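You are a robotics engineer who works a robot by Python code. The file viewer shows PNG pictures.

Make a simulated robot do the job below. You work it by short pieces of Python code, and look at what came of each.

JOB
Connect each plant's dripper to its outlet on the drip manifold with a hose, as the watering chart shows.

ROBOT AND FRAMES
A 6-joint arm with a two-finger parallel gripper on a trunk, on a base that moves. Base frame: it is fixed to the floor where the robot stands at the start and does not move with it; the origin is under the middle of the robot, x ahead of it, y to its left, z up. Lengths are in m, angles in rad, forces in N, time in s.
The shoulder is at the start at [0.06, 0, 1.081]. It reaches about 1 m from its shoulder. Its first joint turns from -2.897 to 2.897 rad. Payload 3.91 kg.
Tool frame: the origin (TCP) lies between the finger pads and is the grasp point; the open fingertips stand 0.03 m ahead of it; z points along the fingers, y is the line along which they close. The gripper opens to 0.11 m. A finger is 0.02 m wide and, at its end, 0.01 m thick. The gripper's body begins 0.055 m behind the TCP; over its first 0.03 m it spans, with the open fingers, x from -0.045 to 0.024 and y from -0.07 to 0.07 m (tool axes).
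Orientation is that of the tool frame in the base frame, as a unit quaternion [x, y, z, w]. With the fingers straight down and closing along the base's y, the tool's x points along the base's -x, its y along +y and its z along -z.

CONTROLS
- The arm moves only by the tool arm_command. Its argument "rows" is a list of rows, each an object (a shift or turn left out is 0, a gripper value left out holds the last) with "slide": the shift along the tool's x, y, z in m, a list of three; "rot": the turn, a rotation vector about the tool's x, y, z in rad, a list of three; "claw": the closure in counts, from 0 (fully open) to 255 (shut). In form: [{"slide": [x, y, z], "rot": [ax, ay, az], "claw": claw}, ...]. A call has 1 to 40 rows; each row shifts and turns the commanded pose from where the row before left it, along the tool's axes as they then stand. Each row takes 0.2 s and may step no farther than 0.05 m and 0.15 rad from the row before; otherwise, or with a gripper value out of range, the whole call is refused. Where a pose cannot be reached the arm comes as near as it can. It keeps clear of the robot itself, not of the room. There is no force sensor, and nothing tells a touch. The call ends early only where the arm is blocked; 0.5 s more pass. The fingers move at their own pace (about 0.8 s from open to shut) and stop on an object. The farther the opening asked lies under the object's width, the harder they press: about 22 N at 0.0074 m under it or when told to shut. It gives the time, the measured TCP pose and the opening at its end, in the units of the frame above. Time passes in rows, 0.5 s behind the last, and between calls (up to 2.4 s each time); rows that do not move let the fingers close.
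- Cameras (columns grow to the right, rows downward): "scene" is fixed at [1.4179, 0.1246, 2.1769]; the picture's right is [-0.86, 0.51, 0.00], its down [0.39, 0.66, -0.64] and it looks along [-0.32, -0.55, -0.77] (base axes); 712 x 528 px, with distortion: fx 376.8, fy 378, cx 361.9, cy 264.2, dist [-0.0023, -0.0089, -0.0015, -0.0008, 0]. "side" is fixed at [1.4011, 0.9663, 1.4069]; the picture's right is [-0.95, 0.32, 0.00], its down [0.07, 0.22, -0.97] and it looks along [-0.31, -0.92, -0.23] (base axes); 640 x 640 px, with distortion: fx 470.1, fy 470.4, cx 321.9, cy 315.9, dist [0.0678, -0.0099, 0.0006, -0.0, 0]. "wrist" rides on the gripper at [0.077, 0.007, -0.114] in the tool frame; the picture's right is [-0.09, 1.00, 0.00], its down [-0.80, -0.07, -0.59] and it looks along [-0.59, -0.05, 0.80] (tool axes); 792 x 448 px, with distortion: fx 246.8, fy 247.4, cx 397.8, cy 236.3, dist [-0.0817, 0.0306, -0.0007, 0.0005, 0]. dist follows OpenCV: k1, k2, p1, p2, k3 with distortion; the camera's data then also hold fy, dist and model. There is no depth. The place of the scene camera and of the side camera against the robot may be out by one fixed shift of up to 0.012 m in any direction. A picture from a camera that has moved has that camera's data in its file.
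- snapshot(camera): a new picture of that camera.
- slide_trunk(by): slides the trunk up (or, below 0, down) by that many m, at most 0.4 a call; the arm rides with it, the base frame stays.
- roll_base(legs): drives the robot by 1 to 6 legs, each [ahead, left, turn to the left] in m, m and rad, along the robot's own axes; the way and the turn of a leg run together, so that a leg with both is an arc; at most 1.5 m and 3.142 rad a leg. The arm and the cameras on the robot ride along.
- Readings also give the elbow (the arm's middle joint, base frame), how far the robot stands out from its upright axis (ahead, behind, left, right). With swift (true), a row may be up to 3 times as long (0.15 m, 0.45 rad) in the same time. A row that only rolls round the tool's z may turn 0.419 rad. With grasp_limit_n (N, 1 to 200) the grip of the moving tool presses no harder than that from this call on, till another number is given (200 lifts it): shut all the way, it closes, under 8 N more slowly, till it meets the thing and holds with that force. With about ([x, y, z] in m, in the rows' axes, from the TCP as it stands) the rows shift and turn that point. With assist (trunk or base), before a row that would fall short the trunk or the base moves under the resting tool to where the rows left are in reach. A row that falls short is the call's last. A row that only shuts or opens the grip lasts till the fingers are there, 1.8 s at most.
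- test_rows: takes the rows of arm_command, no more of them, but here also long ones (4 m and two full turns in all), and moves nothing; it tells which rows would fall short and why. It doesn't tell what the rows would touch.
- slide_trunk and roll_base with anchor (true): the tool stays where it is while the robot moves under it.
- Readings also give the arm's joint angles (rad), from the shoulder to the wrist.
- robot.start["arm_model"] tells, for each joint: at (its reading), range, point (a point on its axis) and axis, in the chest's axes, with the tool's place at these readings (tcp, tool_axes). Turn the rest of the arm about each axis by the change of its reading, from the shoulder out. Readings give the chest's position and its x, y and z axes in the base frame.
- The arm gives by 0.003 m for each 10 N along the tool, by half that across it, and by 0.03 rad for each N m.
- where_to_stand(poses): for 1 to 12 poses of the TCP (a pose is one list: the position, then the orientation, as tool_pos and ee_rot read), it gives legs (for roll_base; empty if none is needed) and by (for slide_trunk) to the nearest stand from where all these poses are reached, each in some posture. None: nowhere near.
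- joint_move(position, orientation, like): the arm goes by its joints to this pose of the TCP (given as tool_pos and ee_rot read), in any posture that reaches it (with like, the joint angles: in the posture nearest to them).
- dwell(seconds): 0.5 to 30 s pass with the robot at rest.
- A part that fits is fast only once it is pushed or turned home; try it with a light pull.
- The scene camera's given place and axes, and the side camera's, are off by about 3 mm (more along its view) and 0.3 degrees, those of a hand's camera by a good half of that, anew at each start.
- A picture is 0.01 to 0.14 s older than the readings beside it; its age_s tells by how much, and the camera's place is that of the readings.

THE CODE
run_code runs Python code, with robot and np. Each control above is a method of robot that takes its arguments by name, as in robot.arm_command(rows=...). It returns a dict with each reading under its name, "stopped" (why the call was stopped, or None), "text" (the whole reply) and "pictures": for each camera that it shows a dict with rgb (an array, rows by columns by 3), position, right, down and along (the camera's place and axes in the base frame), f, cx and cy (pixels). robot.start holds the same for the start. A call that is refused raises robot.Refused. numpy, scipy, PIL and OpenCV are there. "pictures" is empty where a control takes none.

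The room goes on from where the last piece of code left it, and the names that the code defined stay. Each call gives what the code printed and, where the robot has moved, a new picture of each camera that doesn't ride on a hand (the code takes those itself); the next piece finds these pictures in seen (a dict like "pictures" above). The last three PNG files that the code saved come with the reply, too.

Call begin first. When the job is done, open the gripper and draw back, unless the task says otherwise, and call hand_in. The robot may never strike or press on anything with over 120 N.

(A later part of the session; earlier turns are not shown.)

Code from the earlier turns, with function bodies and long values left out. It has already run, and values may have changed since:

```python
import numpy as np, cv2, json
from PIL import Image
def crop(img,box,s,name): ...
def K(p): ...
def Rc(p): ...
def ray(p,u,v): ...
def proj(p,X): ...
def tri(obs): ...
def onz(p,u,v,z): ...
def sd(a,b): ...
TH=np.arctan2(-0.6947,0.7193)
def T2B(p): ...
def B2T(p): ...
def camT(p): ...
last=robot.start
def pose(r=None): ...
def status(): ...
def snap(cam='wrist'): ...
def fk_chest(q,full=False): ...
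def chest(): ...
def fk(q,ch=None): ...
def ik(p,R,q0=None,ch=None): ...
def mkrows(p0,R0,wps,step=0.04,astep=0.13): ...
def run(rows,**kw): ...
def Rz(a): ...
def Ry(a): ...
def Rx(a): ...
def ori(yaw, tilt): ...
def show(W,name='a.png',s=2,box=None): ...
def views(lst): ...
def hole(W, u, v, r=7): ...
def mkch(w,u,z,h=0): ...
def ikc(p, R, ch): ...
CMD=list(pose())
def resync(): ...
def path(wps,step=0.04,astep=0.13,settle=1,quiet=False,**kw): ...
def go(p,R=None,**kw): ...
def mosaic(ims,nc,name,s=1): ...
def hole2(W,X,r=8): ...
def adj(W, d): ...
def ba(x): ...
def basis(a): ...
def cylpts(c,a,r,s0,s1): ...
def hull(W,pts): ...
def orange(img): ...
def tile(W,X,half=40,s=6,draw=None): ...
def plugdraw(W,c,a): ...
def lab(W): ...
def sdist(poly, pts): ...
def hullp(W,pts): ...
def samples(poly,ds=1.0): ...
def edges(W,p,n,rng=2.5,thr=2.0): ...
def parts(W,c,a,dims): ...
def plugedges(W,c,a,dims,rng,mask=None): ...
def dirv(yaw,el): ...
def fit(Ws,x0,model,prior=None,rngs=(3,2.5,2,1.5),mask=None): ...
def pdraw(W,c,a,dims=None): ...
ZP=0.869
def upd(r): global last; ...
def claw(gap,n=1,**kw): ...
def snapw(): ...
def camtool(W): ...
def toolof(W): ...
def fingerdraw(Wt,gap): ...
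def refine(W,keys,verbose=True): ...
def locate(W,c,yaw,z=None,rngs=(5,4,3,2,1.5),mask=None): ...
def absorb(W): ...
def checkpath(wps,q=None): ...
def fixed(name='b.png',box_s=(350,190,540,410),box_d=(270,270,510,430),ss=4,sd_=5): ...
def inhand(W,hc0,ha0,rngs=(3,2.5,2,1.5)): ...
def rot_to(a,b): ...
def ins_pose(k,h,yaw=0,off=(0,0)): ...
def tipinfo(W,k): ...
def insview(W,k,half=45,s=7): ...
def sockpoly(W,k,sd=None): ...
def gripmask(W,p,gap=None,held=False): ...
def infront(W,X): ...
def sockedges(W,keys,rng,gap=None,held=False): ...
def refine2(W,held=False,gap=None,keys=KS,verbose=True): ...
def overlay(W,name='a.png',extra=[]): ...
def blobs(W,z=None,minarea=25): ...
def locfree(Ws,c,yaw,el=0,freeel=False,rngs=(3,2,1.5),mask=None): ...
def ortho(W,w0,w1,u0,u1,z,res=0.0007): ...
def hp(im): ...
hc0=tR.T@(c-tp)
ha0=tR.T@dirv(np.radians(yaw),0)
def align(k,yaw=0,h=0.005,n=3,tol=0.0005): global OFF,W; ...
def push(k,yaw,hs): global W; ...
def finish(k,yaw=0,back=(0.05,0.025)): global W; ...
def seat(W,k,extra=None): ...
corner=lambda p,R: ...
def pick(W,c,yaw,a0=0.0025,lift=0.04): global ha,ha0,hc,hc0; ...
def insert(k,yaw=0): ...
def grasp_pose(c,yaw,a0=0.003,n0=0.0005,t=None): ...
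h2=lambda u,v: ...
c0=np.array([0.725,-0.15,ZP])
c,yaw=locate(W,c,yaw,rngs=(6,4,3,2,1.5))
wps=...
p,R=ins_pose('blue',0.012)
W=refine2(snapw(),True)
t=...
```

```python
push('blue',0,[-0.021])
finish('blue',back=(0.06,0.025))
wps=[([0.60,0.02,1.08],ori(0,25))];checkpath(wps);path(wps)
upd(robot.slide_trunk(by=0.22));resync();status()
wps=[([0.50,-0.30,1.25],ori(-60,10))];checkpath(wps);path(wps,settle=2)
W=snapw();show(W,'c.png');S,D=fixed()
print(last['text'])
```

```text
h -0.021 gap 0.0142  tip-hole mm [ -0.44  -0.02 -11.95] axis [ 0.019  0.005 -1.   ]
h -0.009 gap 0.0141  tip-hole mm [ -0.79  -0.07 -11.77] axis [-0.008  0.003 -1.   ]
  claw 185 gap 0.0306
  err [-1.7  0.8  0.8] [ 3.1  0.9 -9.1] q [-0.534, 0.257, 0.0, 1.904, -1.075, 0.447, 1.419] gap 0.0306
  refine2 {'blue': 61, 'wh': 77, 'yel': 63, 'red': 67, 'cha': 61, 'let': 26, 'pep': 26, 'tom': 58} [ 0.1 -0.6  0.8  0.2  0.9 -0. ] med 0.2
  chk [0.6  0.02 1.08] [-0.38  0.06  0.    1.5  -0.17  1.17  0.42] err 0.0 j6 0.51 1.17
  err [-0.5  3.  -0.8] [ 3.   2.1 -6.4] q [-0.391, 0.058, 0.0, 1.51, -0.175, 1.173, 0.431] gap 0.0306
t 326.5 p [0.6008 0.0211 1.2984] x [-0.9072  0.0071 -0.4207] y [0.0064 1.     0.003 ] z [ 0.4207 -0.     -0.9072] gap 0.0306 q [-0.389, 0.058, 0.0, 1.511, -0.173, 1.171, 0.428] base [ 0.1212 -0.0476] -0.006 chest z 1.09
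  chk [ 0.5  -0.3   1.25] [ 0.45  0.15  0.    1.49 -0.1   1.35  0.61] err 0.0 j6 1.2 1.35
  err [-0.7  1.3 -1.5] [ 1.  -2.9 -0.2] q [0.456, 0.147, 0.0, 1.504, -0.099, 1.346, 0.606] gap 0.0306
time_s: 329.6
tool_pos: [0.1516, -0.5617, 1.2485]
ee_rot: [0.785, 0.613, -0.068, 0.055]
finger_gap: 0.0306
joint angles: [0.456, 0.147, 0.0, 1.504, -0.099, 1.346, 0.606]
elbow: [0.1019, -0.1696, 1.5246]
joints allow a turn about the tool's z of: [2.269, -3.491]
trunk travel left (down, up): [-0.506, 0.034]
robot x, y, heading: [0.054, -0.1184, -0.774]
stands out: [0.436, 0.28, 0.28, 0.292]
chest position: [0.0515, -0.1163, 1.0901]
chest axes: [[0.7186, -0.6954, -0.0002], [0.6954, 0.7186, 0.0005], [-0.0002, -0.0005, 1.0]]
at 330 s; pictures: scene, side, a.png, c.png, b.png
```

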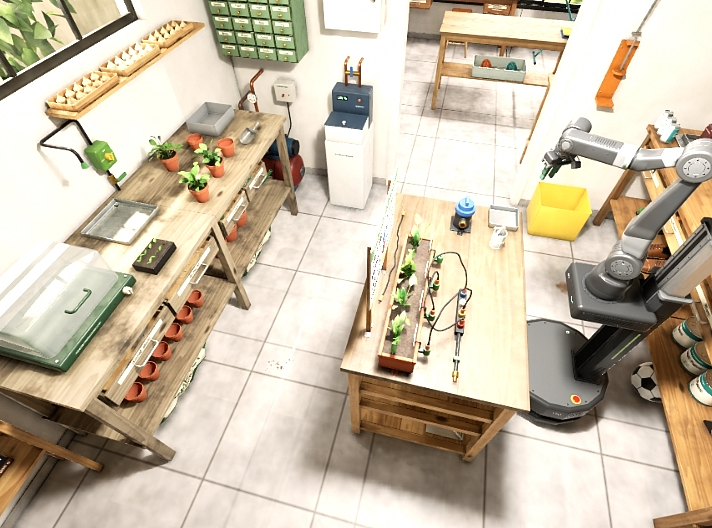

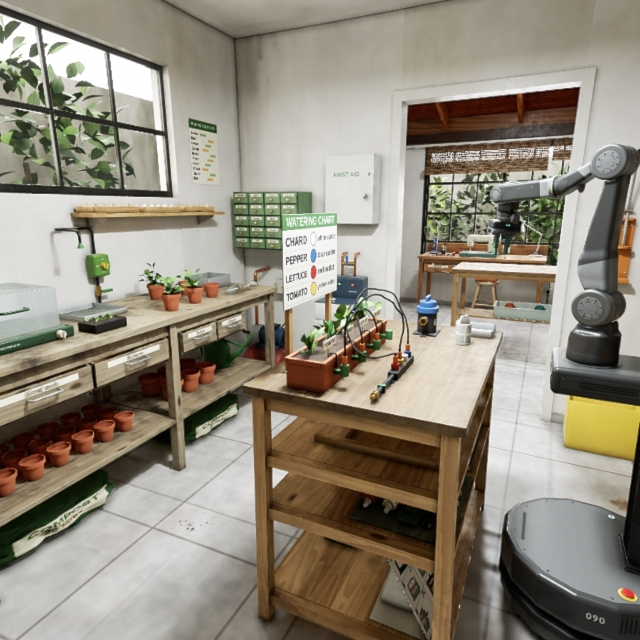

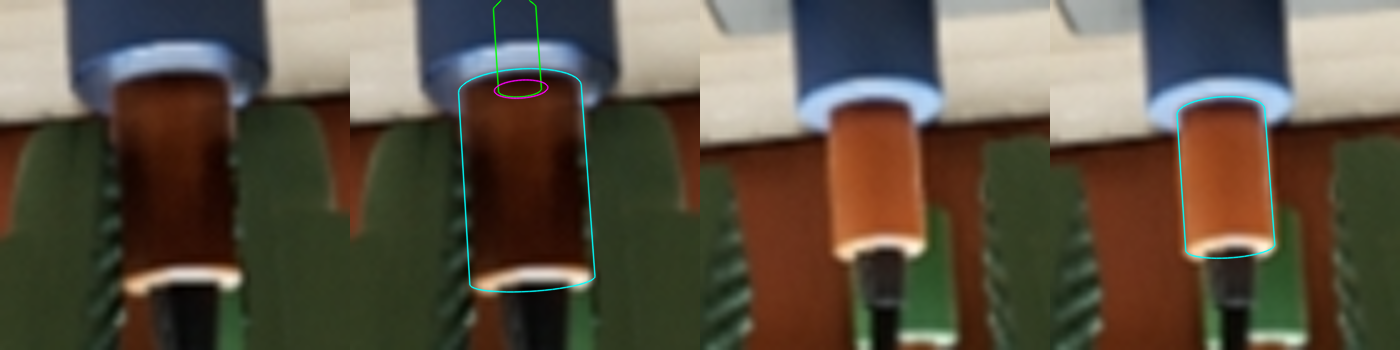

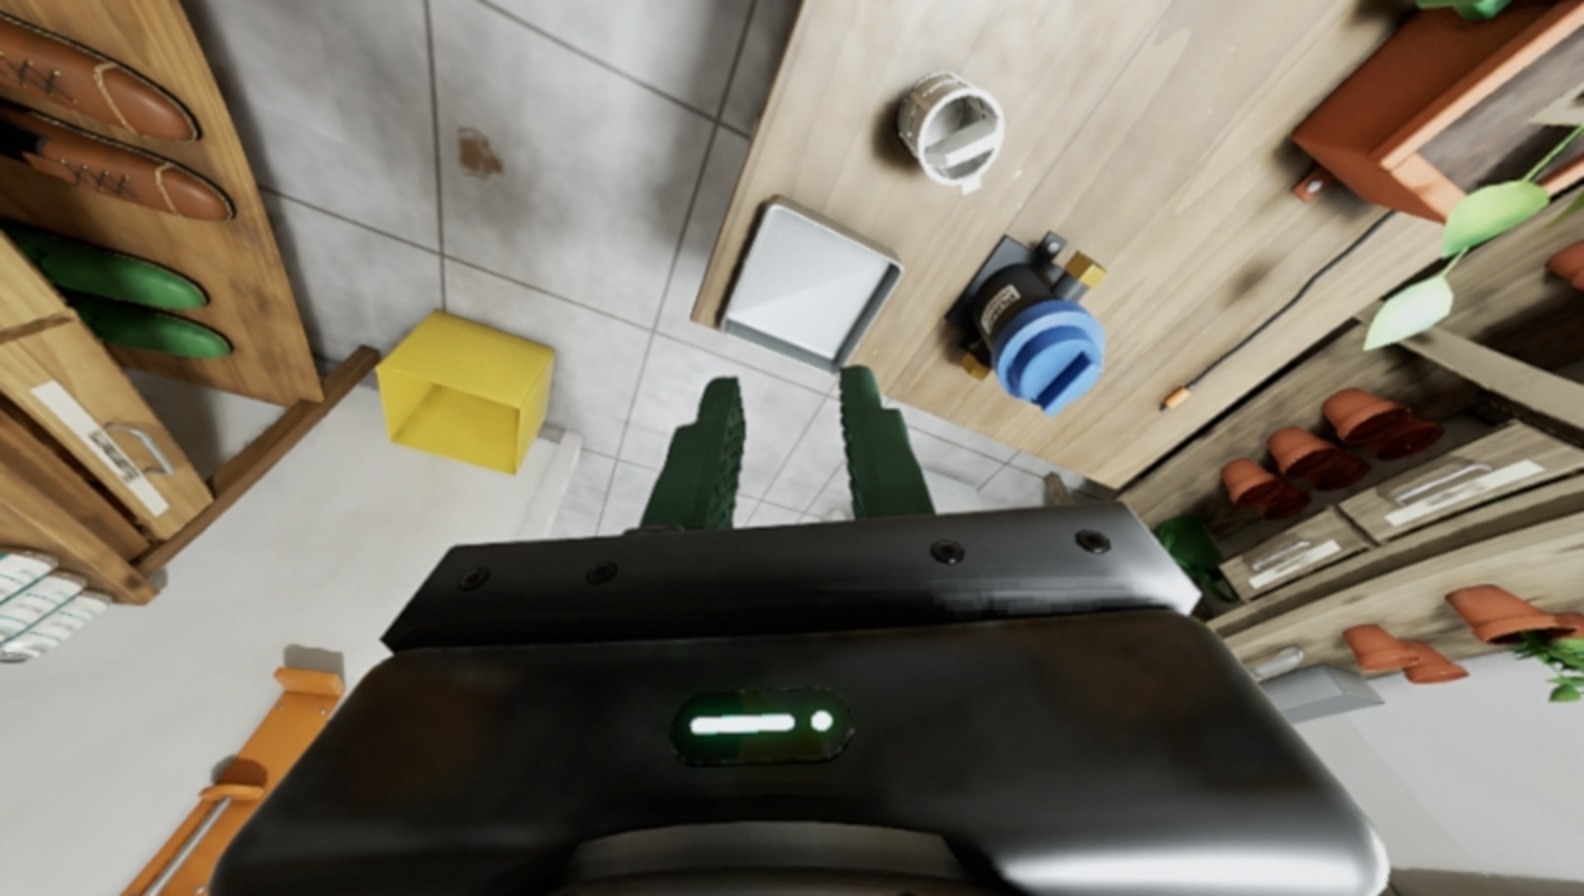

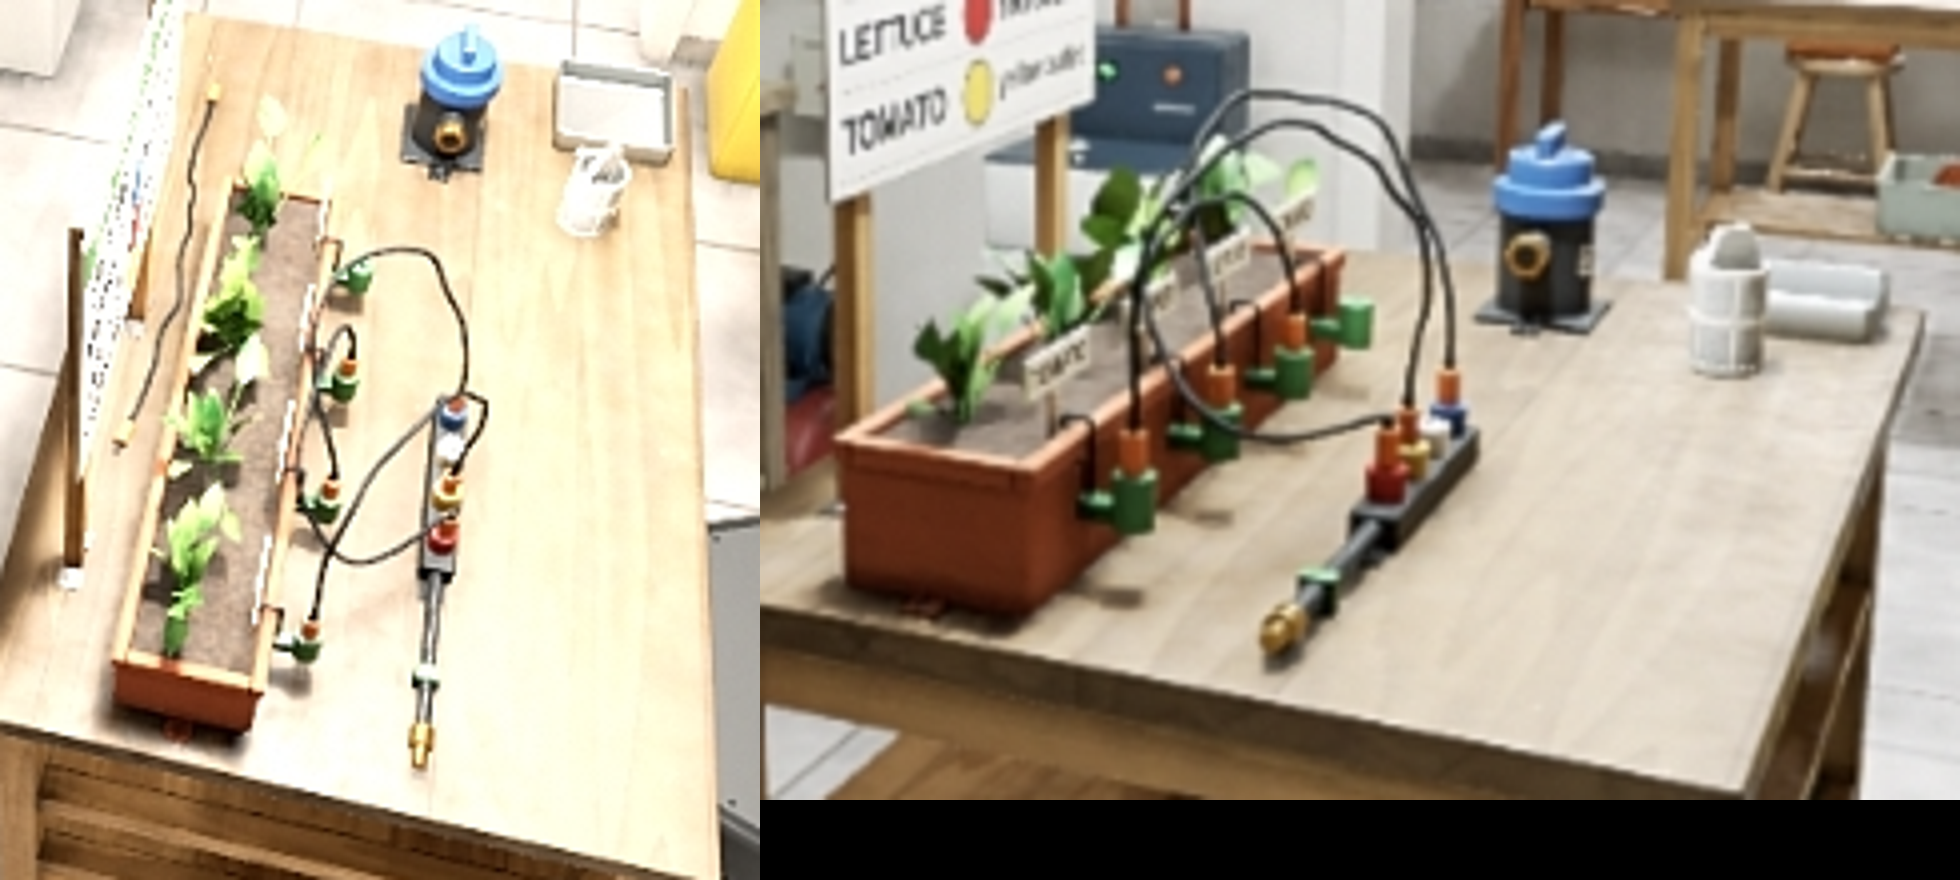

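```python
print('table corners',onz(W,*h2(693,320),0.861),onz(W,*h2(1118,489),0.861),'D1',onz(W,*h2(1177,398),ZP))
print('bin',onz(W,*h2(555,352),0),onz(W,*h2(441,311),0))
def drive(w,u,**kw):
    x,y,h=last['robot x, y, heading'];b=B2T([x,y,0]);d=Rz(h-TH).T@np.array([w-b[0],u-b[1],0])
    r=upd(robot.roll_base(legs=[[float(d[0]),float(d[1]),0]],**kw));status();resync();return r
go([0.55,-0.02,1.27],ori(0,10))
drive(0.10,-0.87)
```

```text
table corners [ 0.4792 -0.5027  0.861 ] [ 1.1582 -0.5032  0.861 ] D1 [ 1.0673 -0.3422  0.869 ]
bin [ 0.1432 -1.3004  0.    ] [-0.1936 -1.29    0.    ]
  err [-0.5  1.5  0.3] [-1.1 -5.1  2.4] q [-0.276, 0.045, 0.0, 1.534, -0.049, 1.391, 0.278] gap 0.0306
t 337.1 p [ 0.5348 -0.842   1.2697] x [-0.9839 -0.007  -0.1786] y [-0.0069  1.     -0.0015] z [ 0.1786 -0.0002 -0.9839] gap 0.0306 q [-0.276, 0.045, 0.0, 1.534, -0.049, 1.391, 0.279] base [ 0.103  -0.8709] 0.004 chest z 1.0896
at 337 s; pictures: scene, side
```

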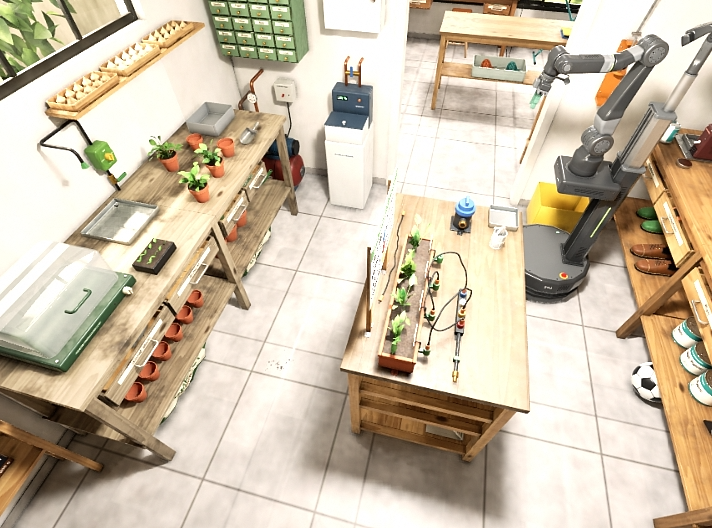

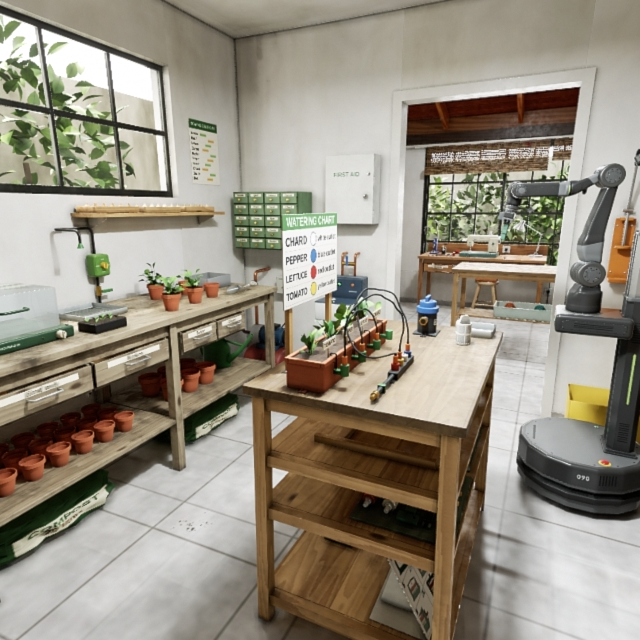

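```python
drive(0.62,-0.87)
wps=[([1.08,-0.6,1.15],ori(-50,5)),([1.067,-0.40,1.05],ori(-90,0)),([1.067,-0.35,0.97],ori(-90,0))]
checkpath(wps+[([1.067,-0.345,0.89],ori(-90,0)),([1.067,-0.66,0.93],ori(-90,10)),([1.1,-0.72,1.15],ori(-70,30)),([1.15,-0.75,1.42],ori(0,70))])
```

```text
t 340.2 p [ 1.0653 -0.8405  1.271 ] x [-0.9844 -0.0043 -0.1762] y [-0.0044  1.     -0.0001] z [ 0.1762  0.0006 -0.9844] gap 0.0306 q [-0.276, 0.045, 0.0, 1.534, -0.049, 1.391, 0.279] base [ 0.637  -0.8715] 0.0 chest z 1.0902
  chk [ 1.08 -0.6   1.15] [-0.78  0.43  0.    1.44 -0.09  1.28  1.68] err 0.0 j6 1.28 1.37
  chk [ 1.067 -0.4    1.05 ] [-1.    0.81  0.    1.11  0.    1.22  2.58] err 0.0 j6 1.22 1.27
  chk [ 1.067 -0.35   0.97 ] [-1.04  0.98  0.    1.02  0.    1.14  2.62] err 0.0 j6 1.14 1.21
  chk [ 1.067 -0.345  0.89 ] [-1.05  1.11  0.    1.02  0.    1.01  2.62] err 0.0 j6 1.01 1.12
  chk [ 1.067 -0.66   0.93 ] [-0.72  0.74  0.    1.75 -0.19  0.78  2.43] err 0.0 j6 0.78 0.97
  chk [ 1.1  -0.72  1.15] [-0.71  0.42  0.    1.61 -0.5   1.34  2.11] err 0.0 j6 0.86 1.34
  chk [ 1.15 -0.75  1.42] [-0.53 -0.05  0.    1.71 -1.07  0.58  1.19] err 0.0 j6 0.58 1.32
at 340 s; pictures: scene, side
```

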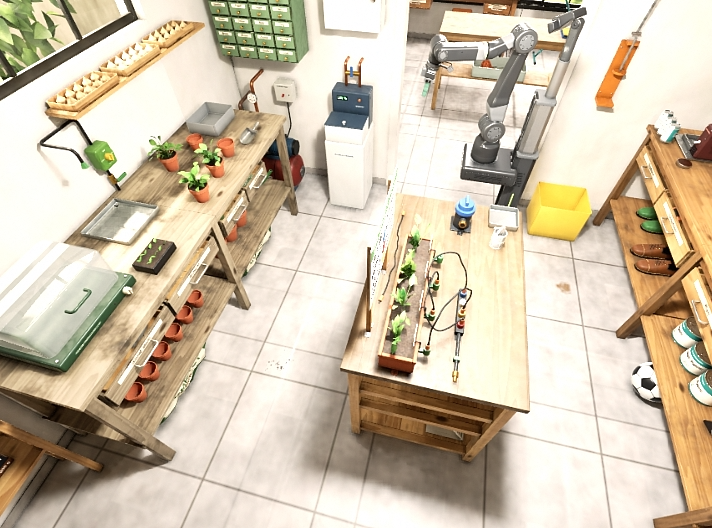

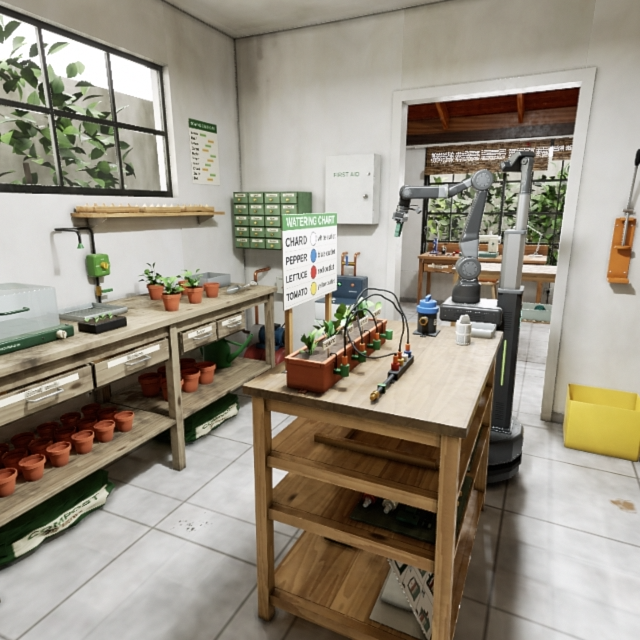

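```python
w0=[([1.06,-0.55,1.15],ori(50,20)),([1.06,-0.30,1.06],ori(90,30))]
checkpath(w0);path(w0,settle=2)
W=snapw();show(W,'a.png')
wps=[([1.06,-0.45,1.10],ori(20,5)),([1.067,-0.42,1.06],ori(-50,0)),([1.067,-0.35,0.97],ori(-90,0))]
checkpath(wps);path(wps,settle=2)
W=snapw();show(W,'b.png')
c,yaw=locate(W,[1.067,-0.345,ZP],-90,rngs=(10,8,6,4,3,2,1.5))
Image.fromarray(tile(W,c,40,7,pdraw(W,c,dirv(np.radians(yaw),0)))).save('c.png')
```

```text
chk [ 1.06 -0.55  1.15] [-0.84  0.33  0.    1.59  0.01  0.87 -0.03] err 0.0 j6 0.87 1.33
  chk [ 1.06 -0.3   1.06] [-1.    0.8   0.    1.1   0.38  0.82 -0.76] err 0.0 j6 0.77 0.84
  err [-1.2 -2.9  0.9] [-1.6  2.2  1.9] q [-1.002, 0.792, 0.0, 1.117, 0.38, 0.817, -0.77] gap 0.0306
  chk [ 1.06 -0.45  1.1 ] [-0.98  0.62  0.    1.29 -0.06  1.16  0.66] err 0.0 j6 0.81 1.16
  chk [ 1.067 -0.42   1.06 ] [-0.98  0.75  0.    1.17  0.    1.21  1.86] err 0.0 j6 1.17 1.21
  chk [ 1.067 -0.35   0.97 ] [-1.05  0.98  0.    1.03  0.    1.13  2.62] err 0.0 j6 1.13 1.2
  err [-0.5  1.   1.1] [-4.2 -4.7 -1.7] q [-1.051, 0.976, 0.0, 1.028, -0.005, 1.138, 2.625] gap 0.0306
  plug [ 1.064  -0.3405  0.869 ] yaw -90.6 rms 0.21
at 350 s; pictures: scene, side, a.png, b.png, c.png
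```

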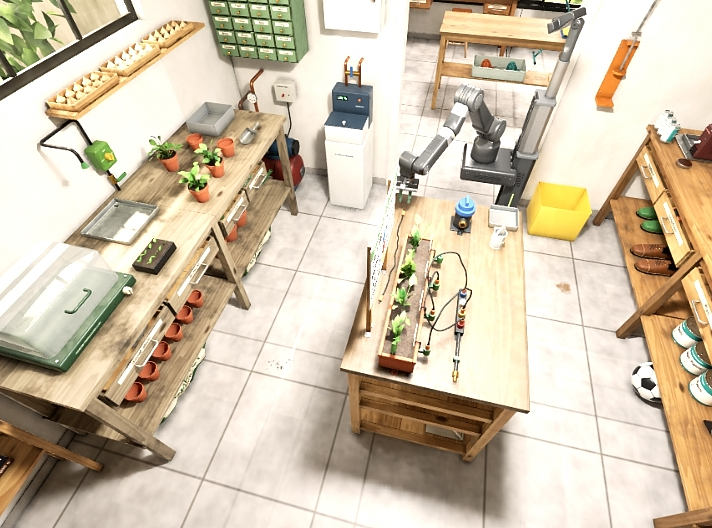

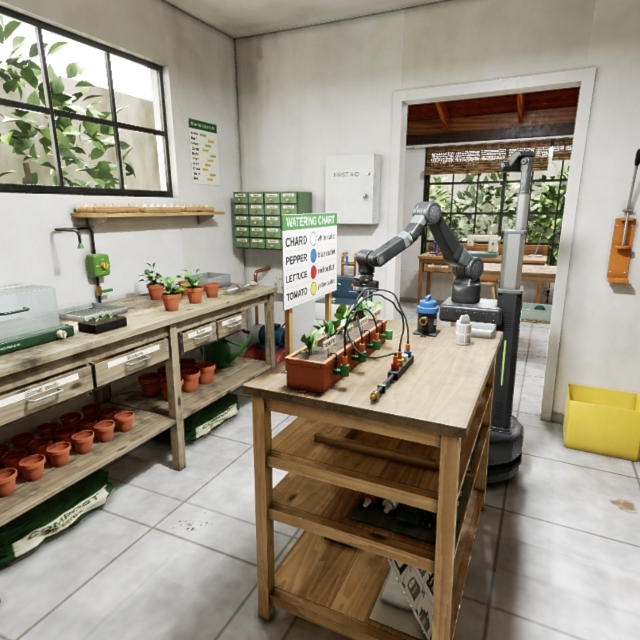

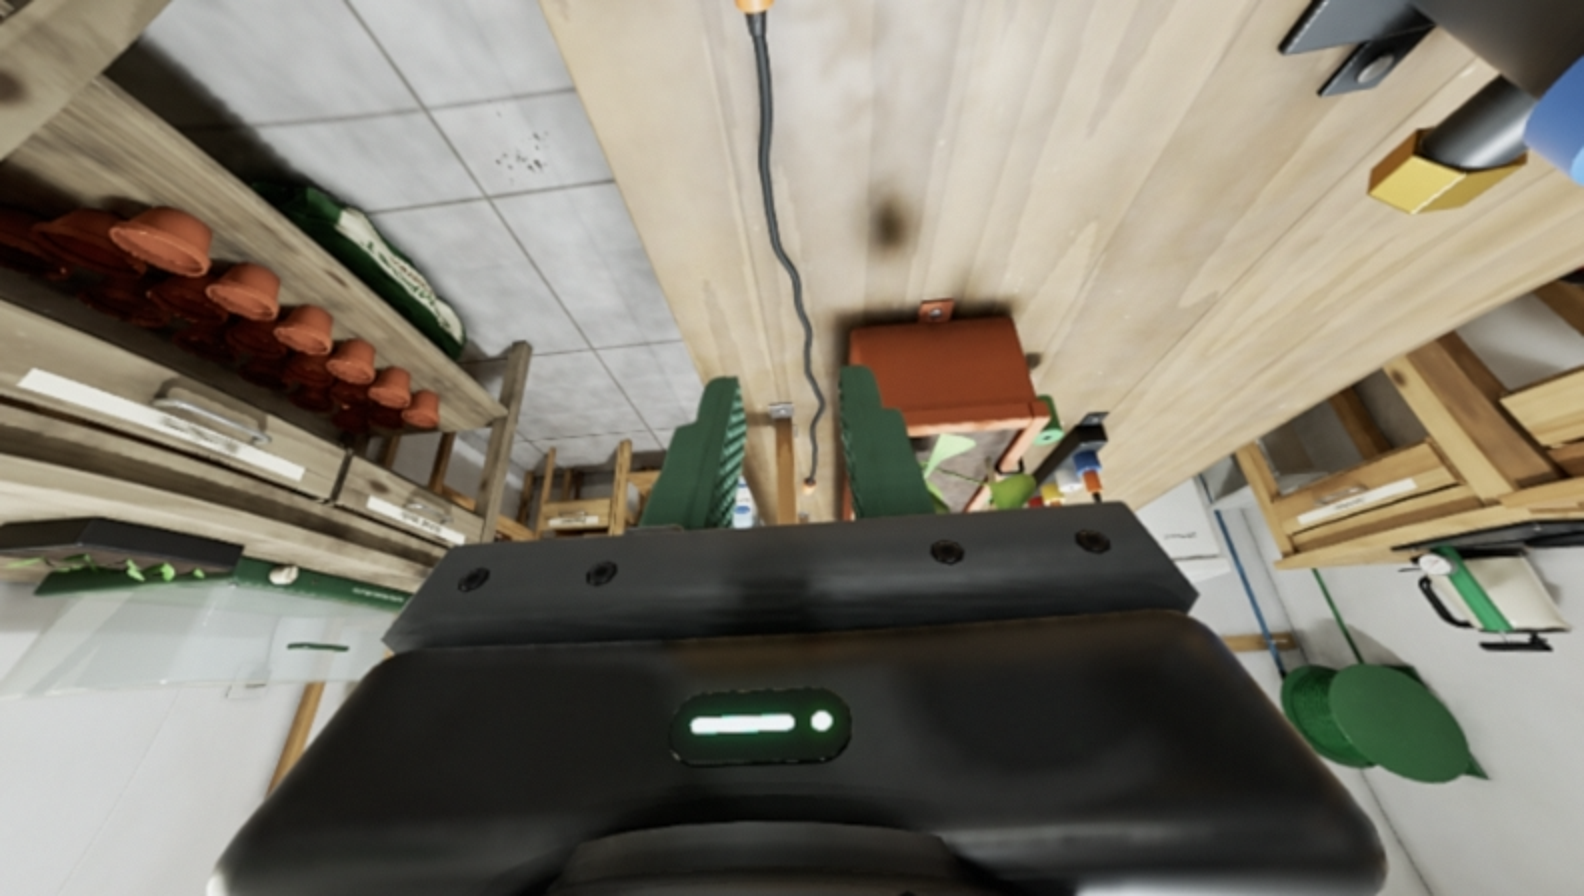

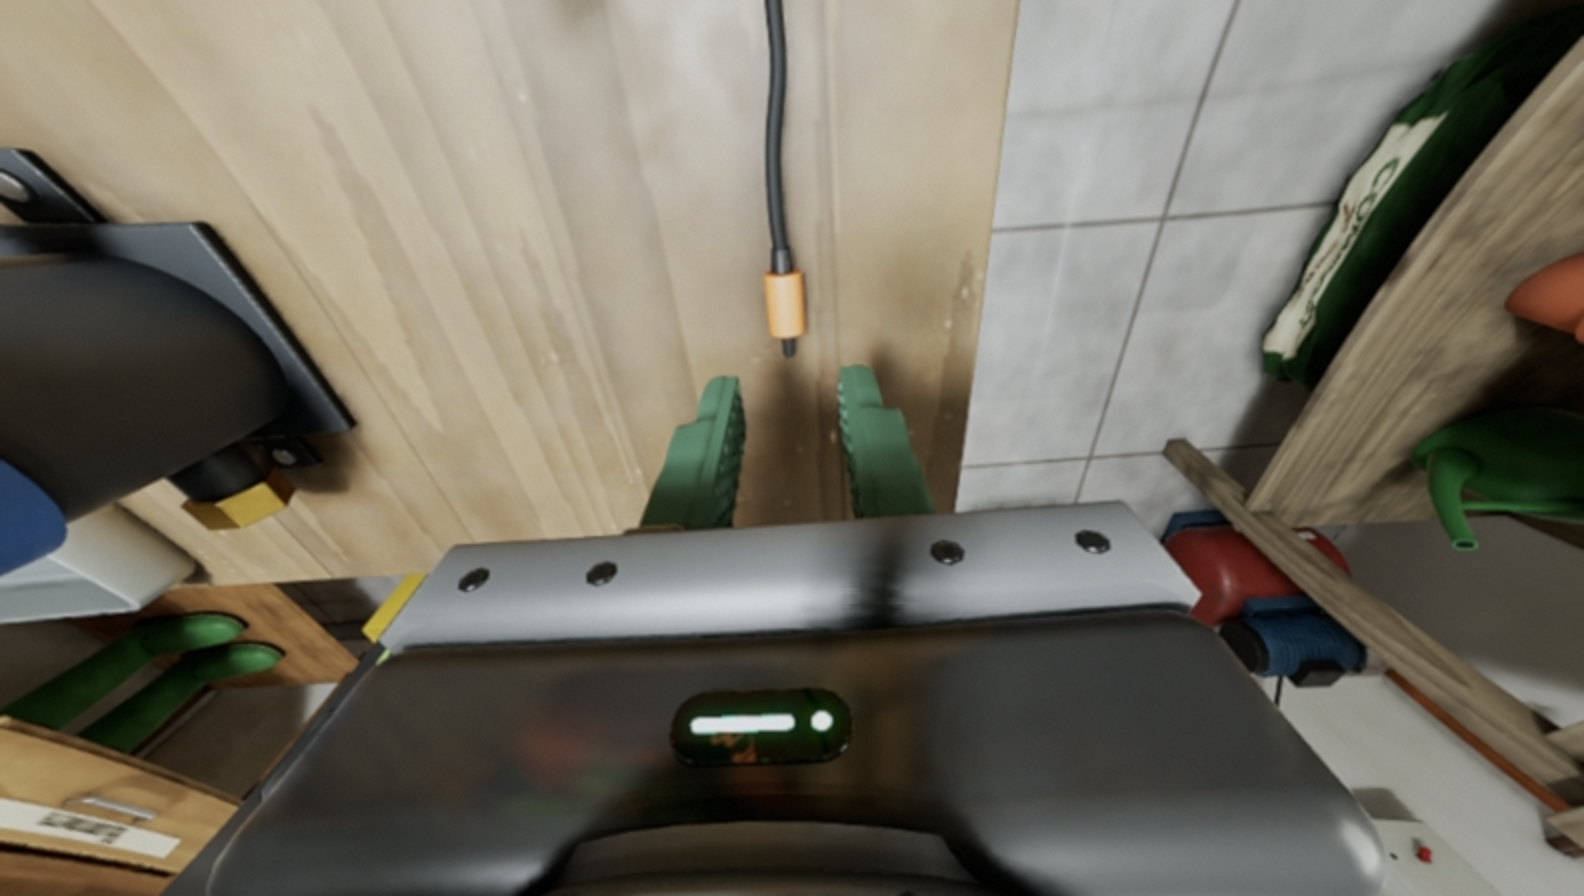

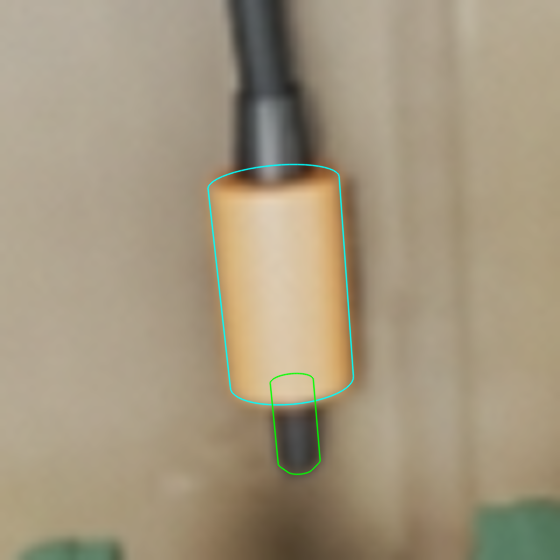

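```python
absorb(W)
R=ori(yaw,0)
go([c[0],c[1],0.905],R,step=0.015,settle=2)
W=snapw();c,yaw=locate(W,c,yaw,rngs=(4,3,2,1.5));absorb(W)
go([c[0],c[1],0.8905],R,step=0.005,settle=2)
W=snapw();t1=tile(camtool(W),[0,0,0.022],45,5);print(pose()[0])
claw(0.0,2)
go(CMD[0]+[0,0,0.012],step=0.004)
assert last['finger_gap']>0.012
path([([1.058,-0.45,0.915],ori(-90,0)),([1.058,-0.66,0.93],ori(-90,5))],step=0.012,settle=2)
W=snapw();Image.fromarray(np.hstack([t1,tile(camtool(W),[0,0,0.022],45,5)])).save('a.png');S,D=fixed(box_s=(350,140,540,360))
```

```text
err [ 0.1 -1.1 -2.2] [ 3.7 -1.6  3.7] q [-1.058, 1.075, 0.0, 1.038, 0.002, 1.023, 2.637] gap 0.0306
  plug [ 1.0642 -0.3401  0.869 ] yaw -91.6 rms 0.24
  err [-1.1  0.1 -0.1] [ 1.8 -0.8 -2.6] q [-1.059, 1.098, 0.0, 1.031, 0.002, 1.009, 2.646] gap 0.0306
[ 1.0631 -0.34    0.8904]
  claw 255 gap 0.0147
  err [ 0.7 -0.3 -0.1] [ 0.8  1.8 -2.6] q [-1.058, 1.08, 0.0, 1.028, 0.002, 1.031, 2.642] gap 0.0147
  err [-1.2 -0.7 -0.3] [ 2.9  0.9 -2.8] q [-0.707, 0.705, 0.0, 1.801, -0.101, 0.691, 2.365] gap 0.0147
at 361 s; pictures: scene, side, a.png, b.png
```

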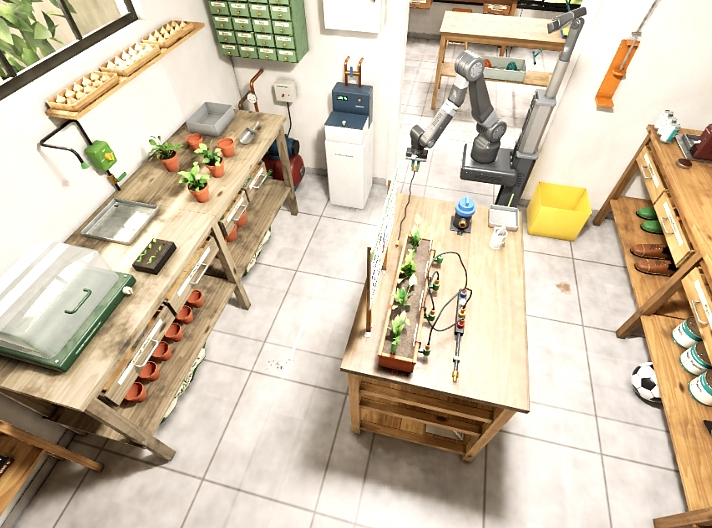

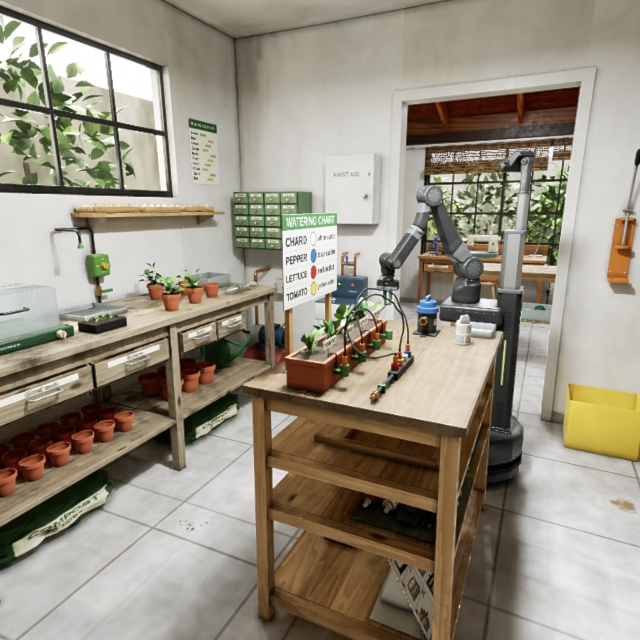

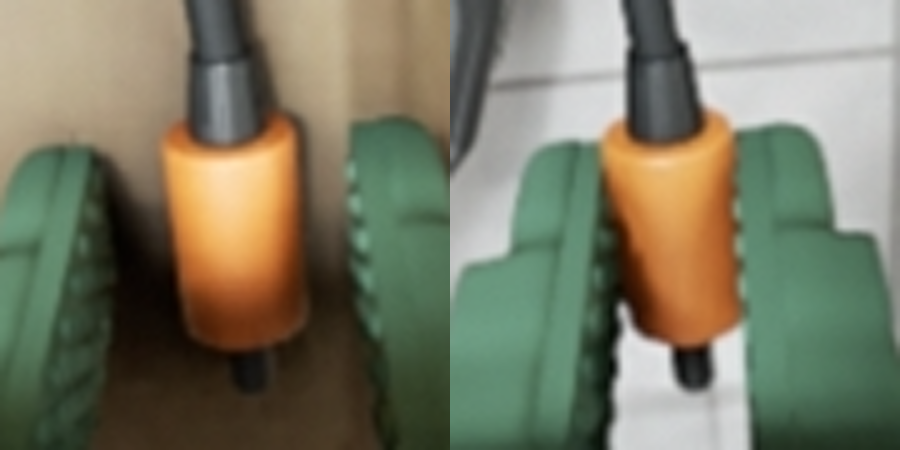

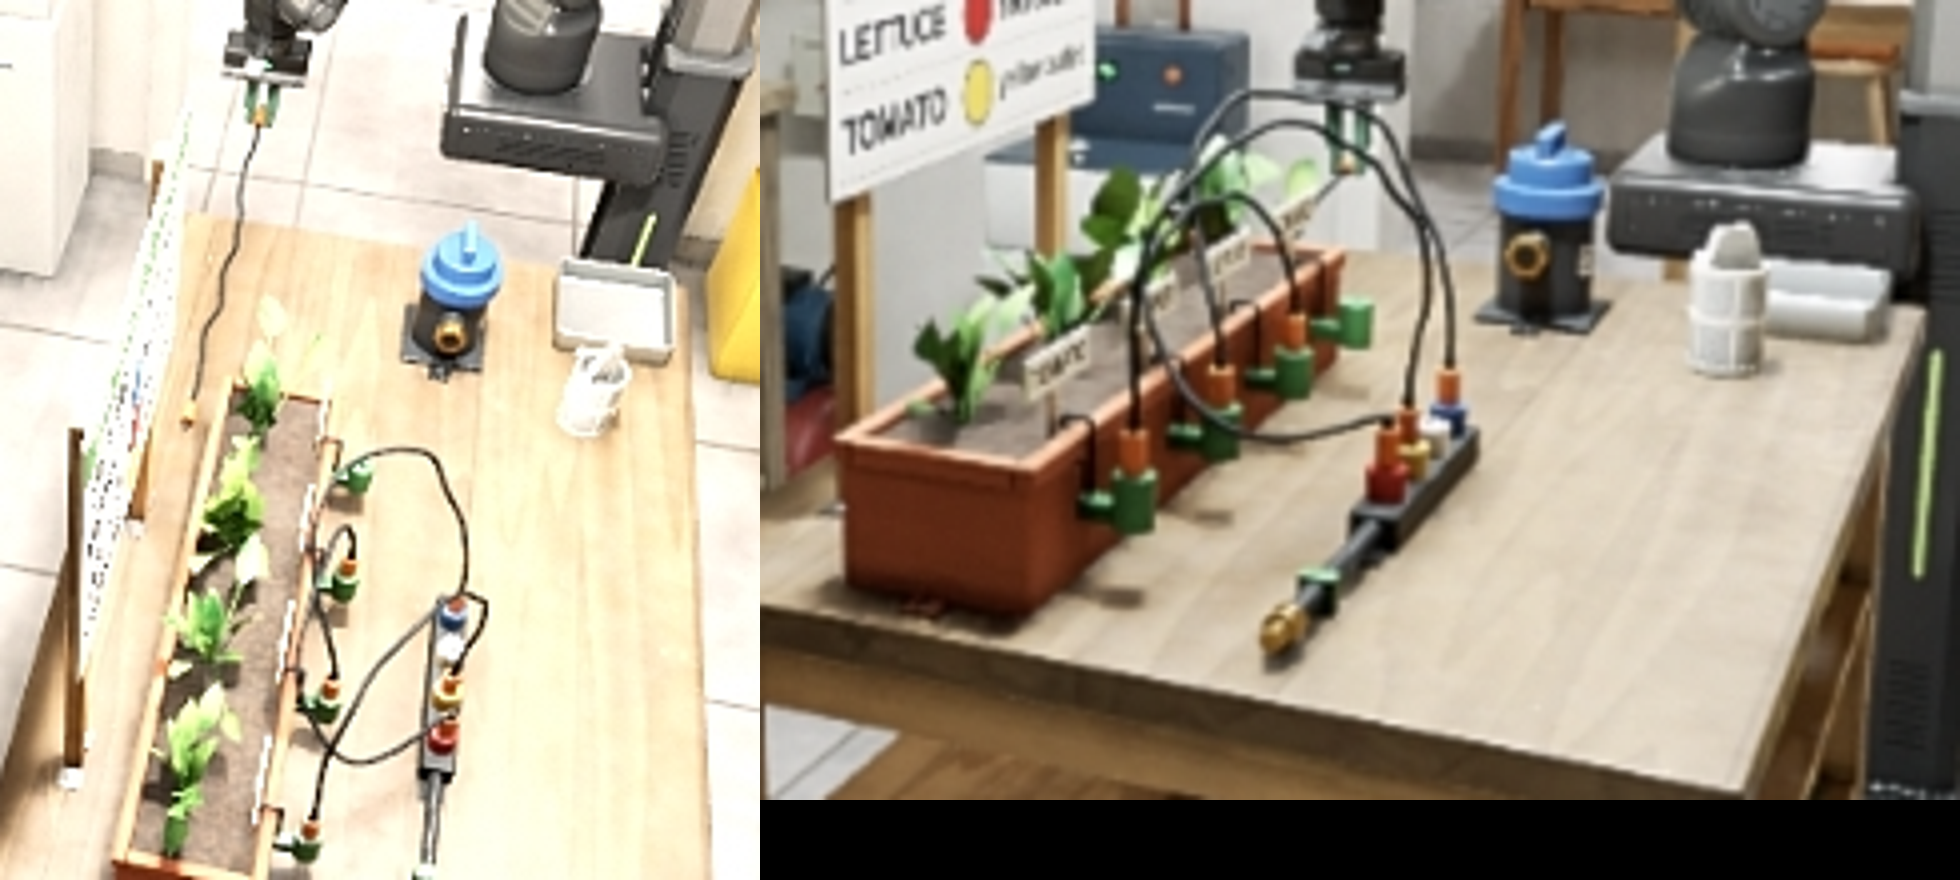

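```python
wps=[([1.07,-0.63,1.12],ori(-90,25)),([1.09,-0.54,1.30],ori(-75,50)),([1.10,-0.48,1.43],ori(-40,65)),([1.11,-0.50,1.58],ori(0,75))]
checkpath(wps)
path(wps,step=0.015,astep=0.06,settle=5)
W=snapw();show(W,'a.png');S,D=fixed(box_s=(340,0,560,300),box_d=(270,120,510,380),ss=3,sd_=4)
```

```text
chk [ 1.07 -0.63  1.12] [-0.84  0.54  0.    1.46 -0.29  1.48  2.49] err 0.0 j6 0.8 1.48
  chk [ 1.09 -0.54  1.3 ] [-1.02  0.65  0.    1.   -0.7   2.01  2.17] err 0.0217 j6 1.57 2.01
  chk [ 1.1  -0.48  1.43] [-1.14  0.63  0.    0.82 -1.15  1.86  1.58] err 0.019 j6 1.86 2.01
  chk [ 1.11 -0.5   1.58] [-1.1   0.32  0.    0.94 -1.15  1.23  1.12] err 0.0 j6 1.23 1.79
  err [ -19.4 -121.9 -186.5] [ 297.   190.  -698.7] q [-1.023, 0.274, 0.0, 1.37, -1.04, 1.593, 1.909] gap 0.0147
at 373 s; pictures: scene, side, a.png, b.png
```

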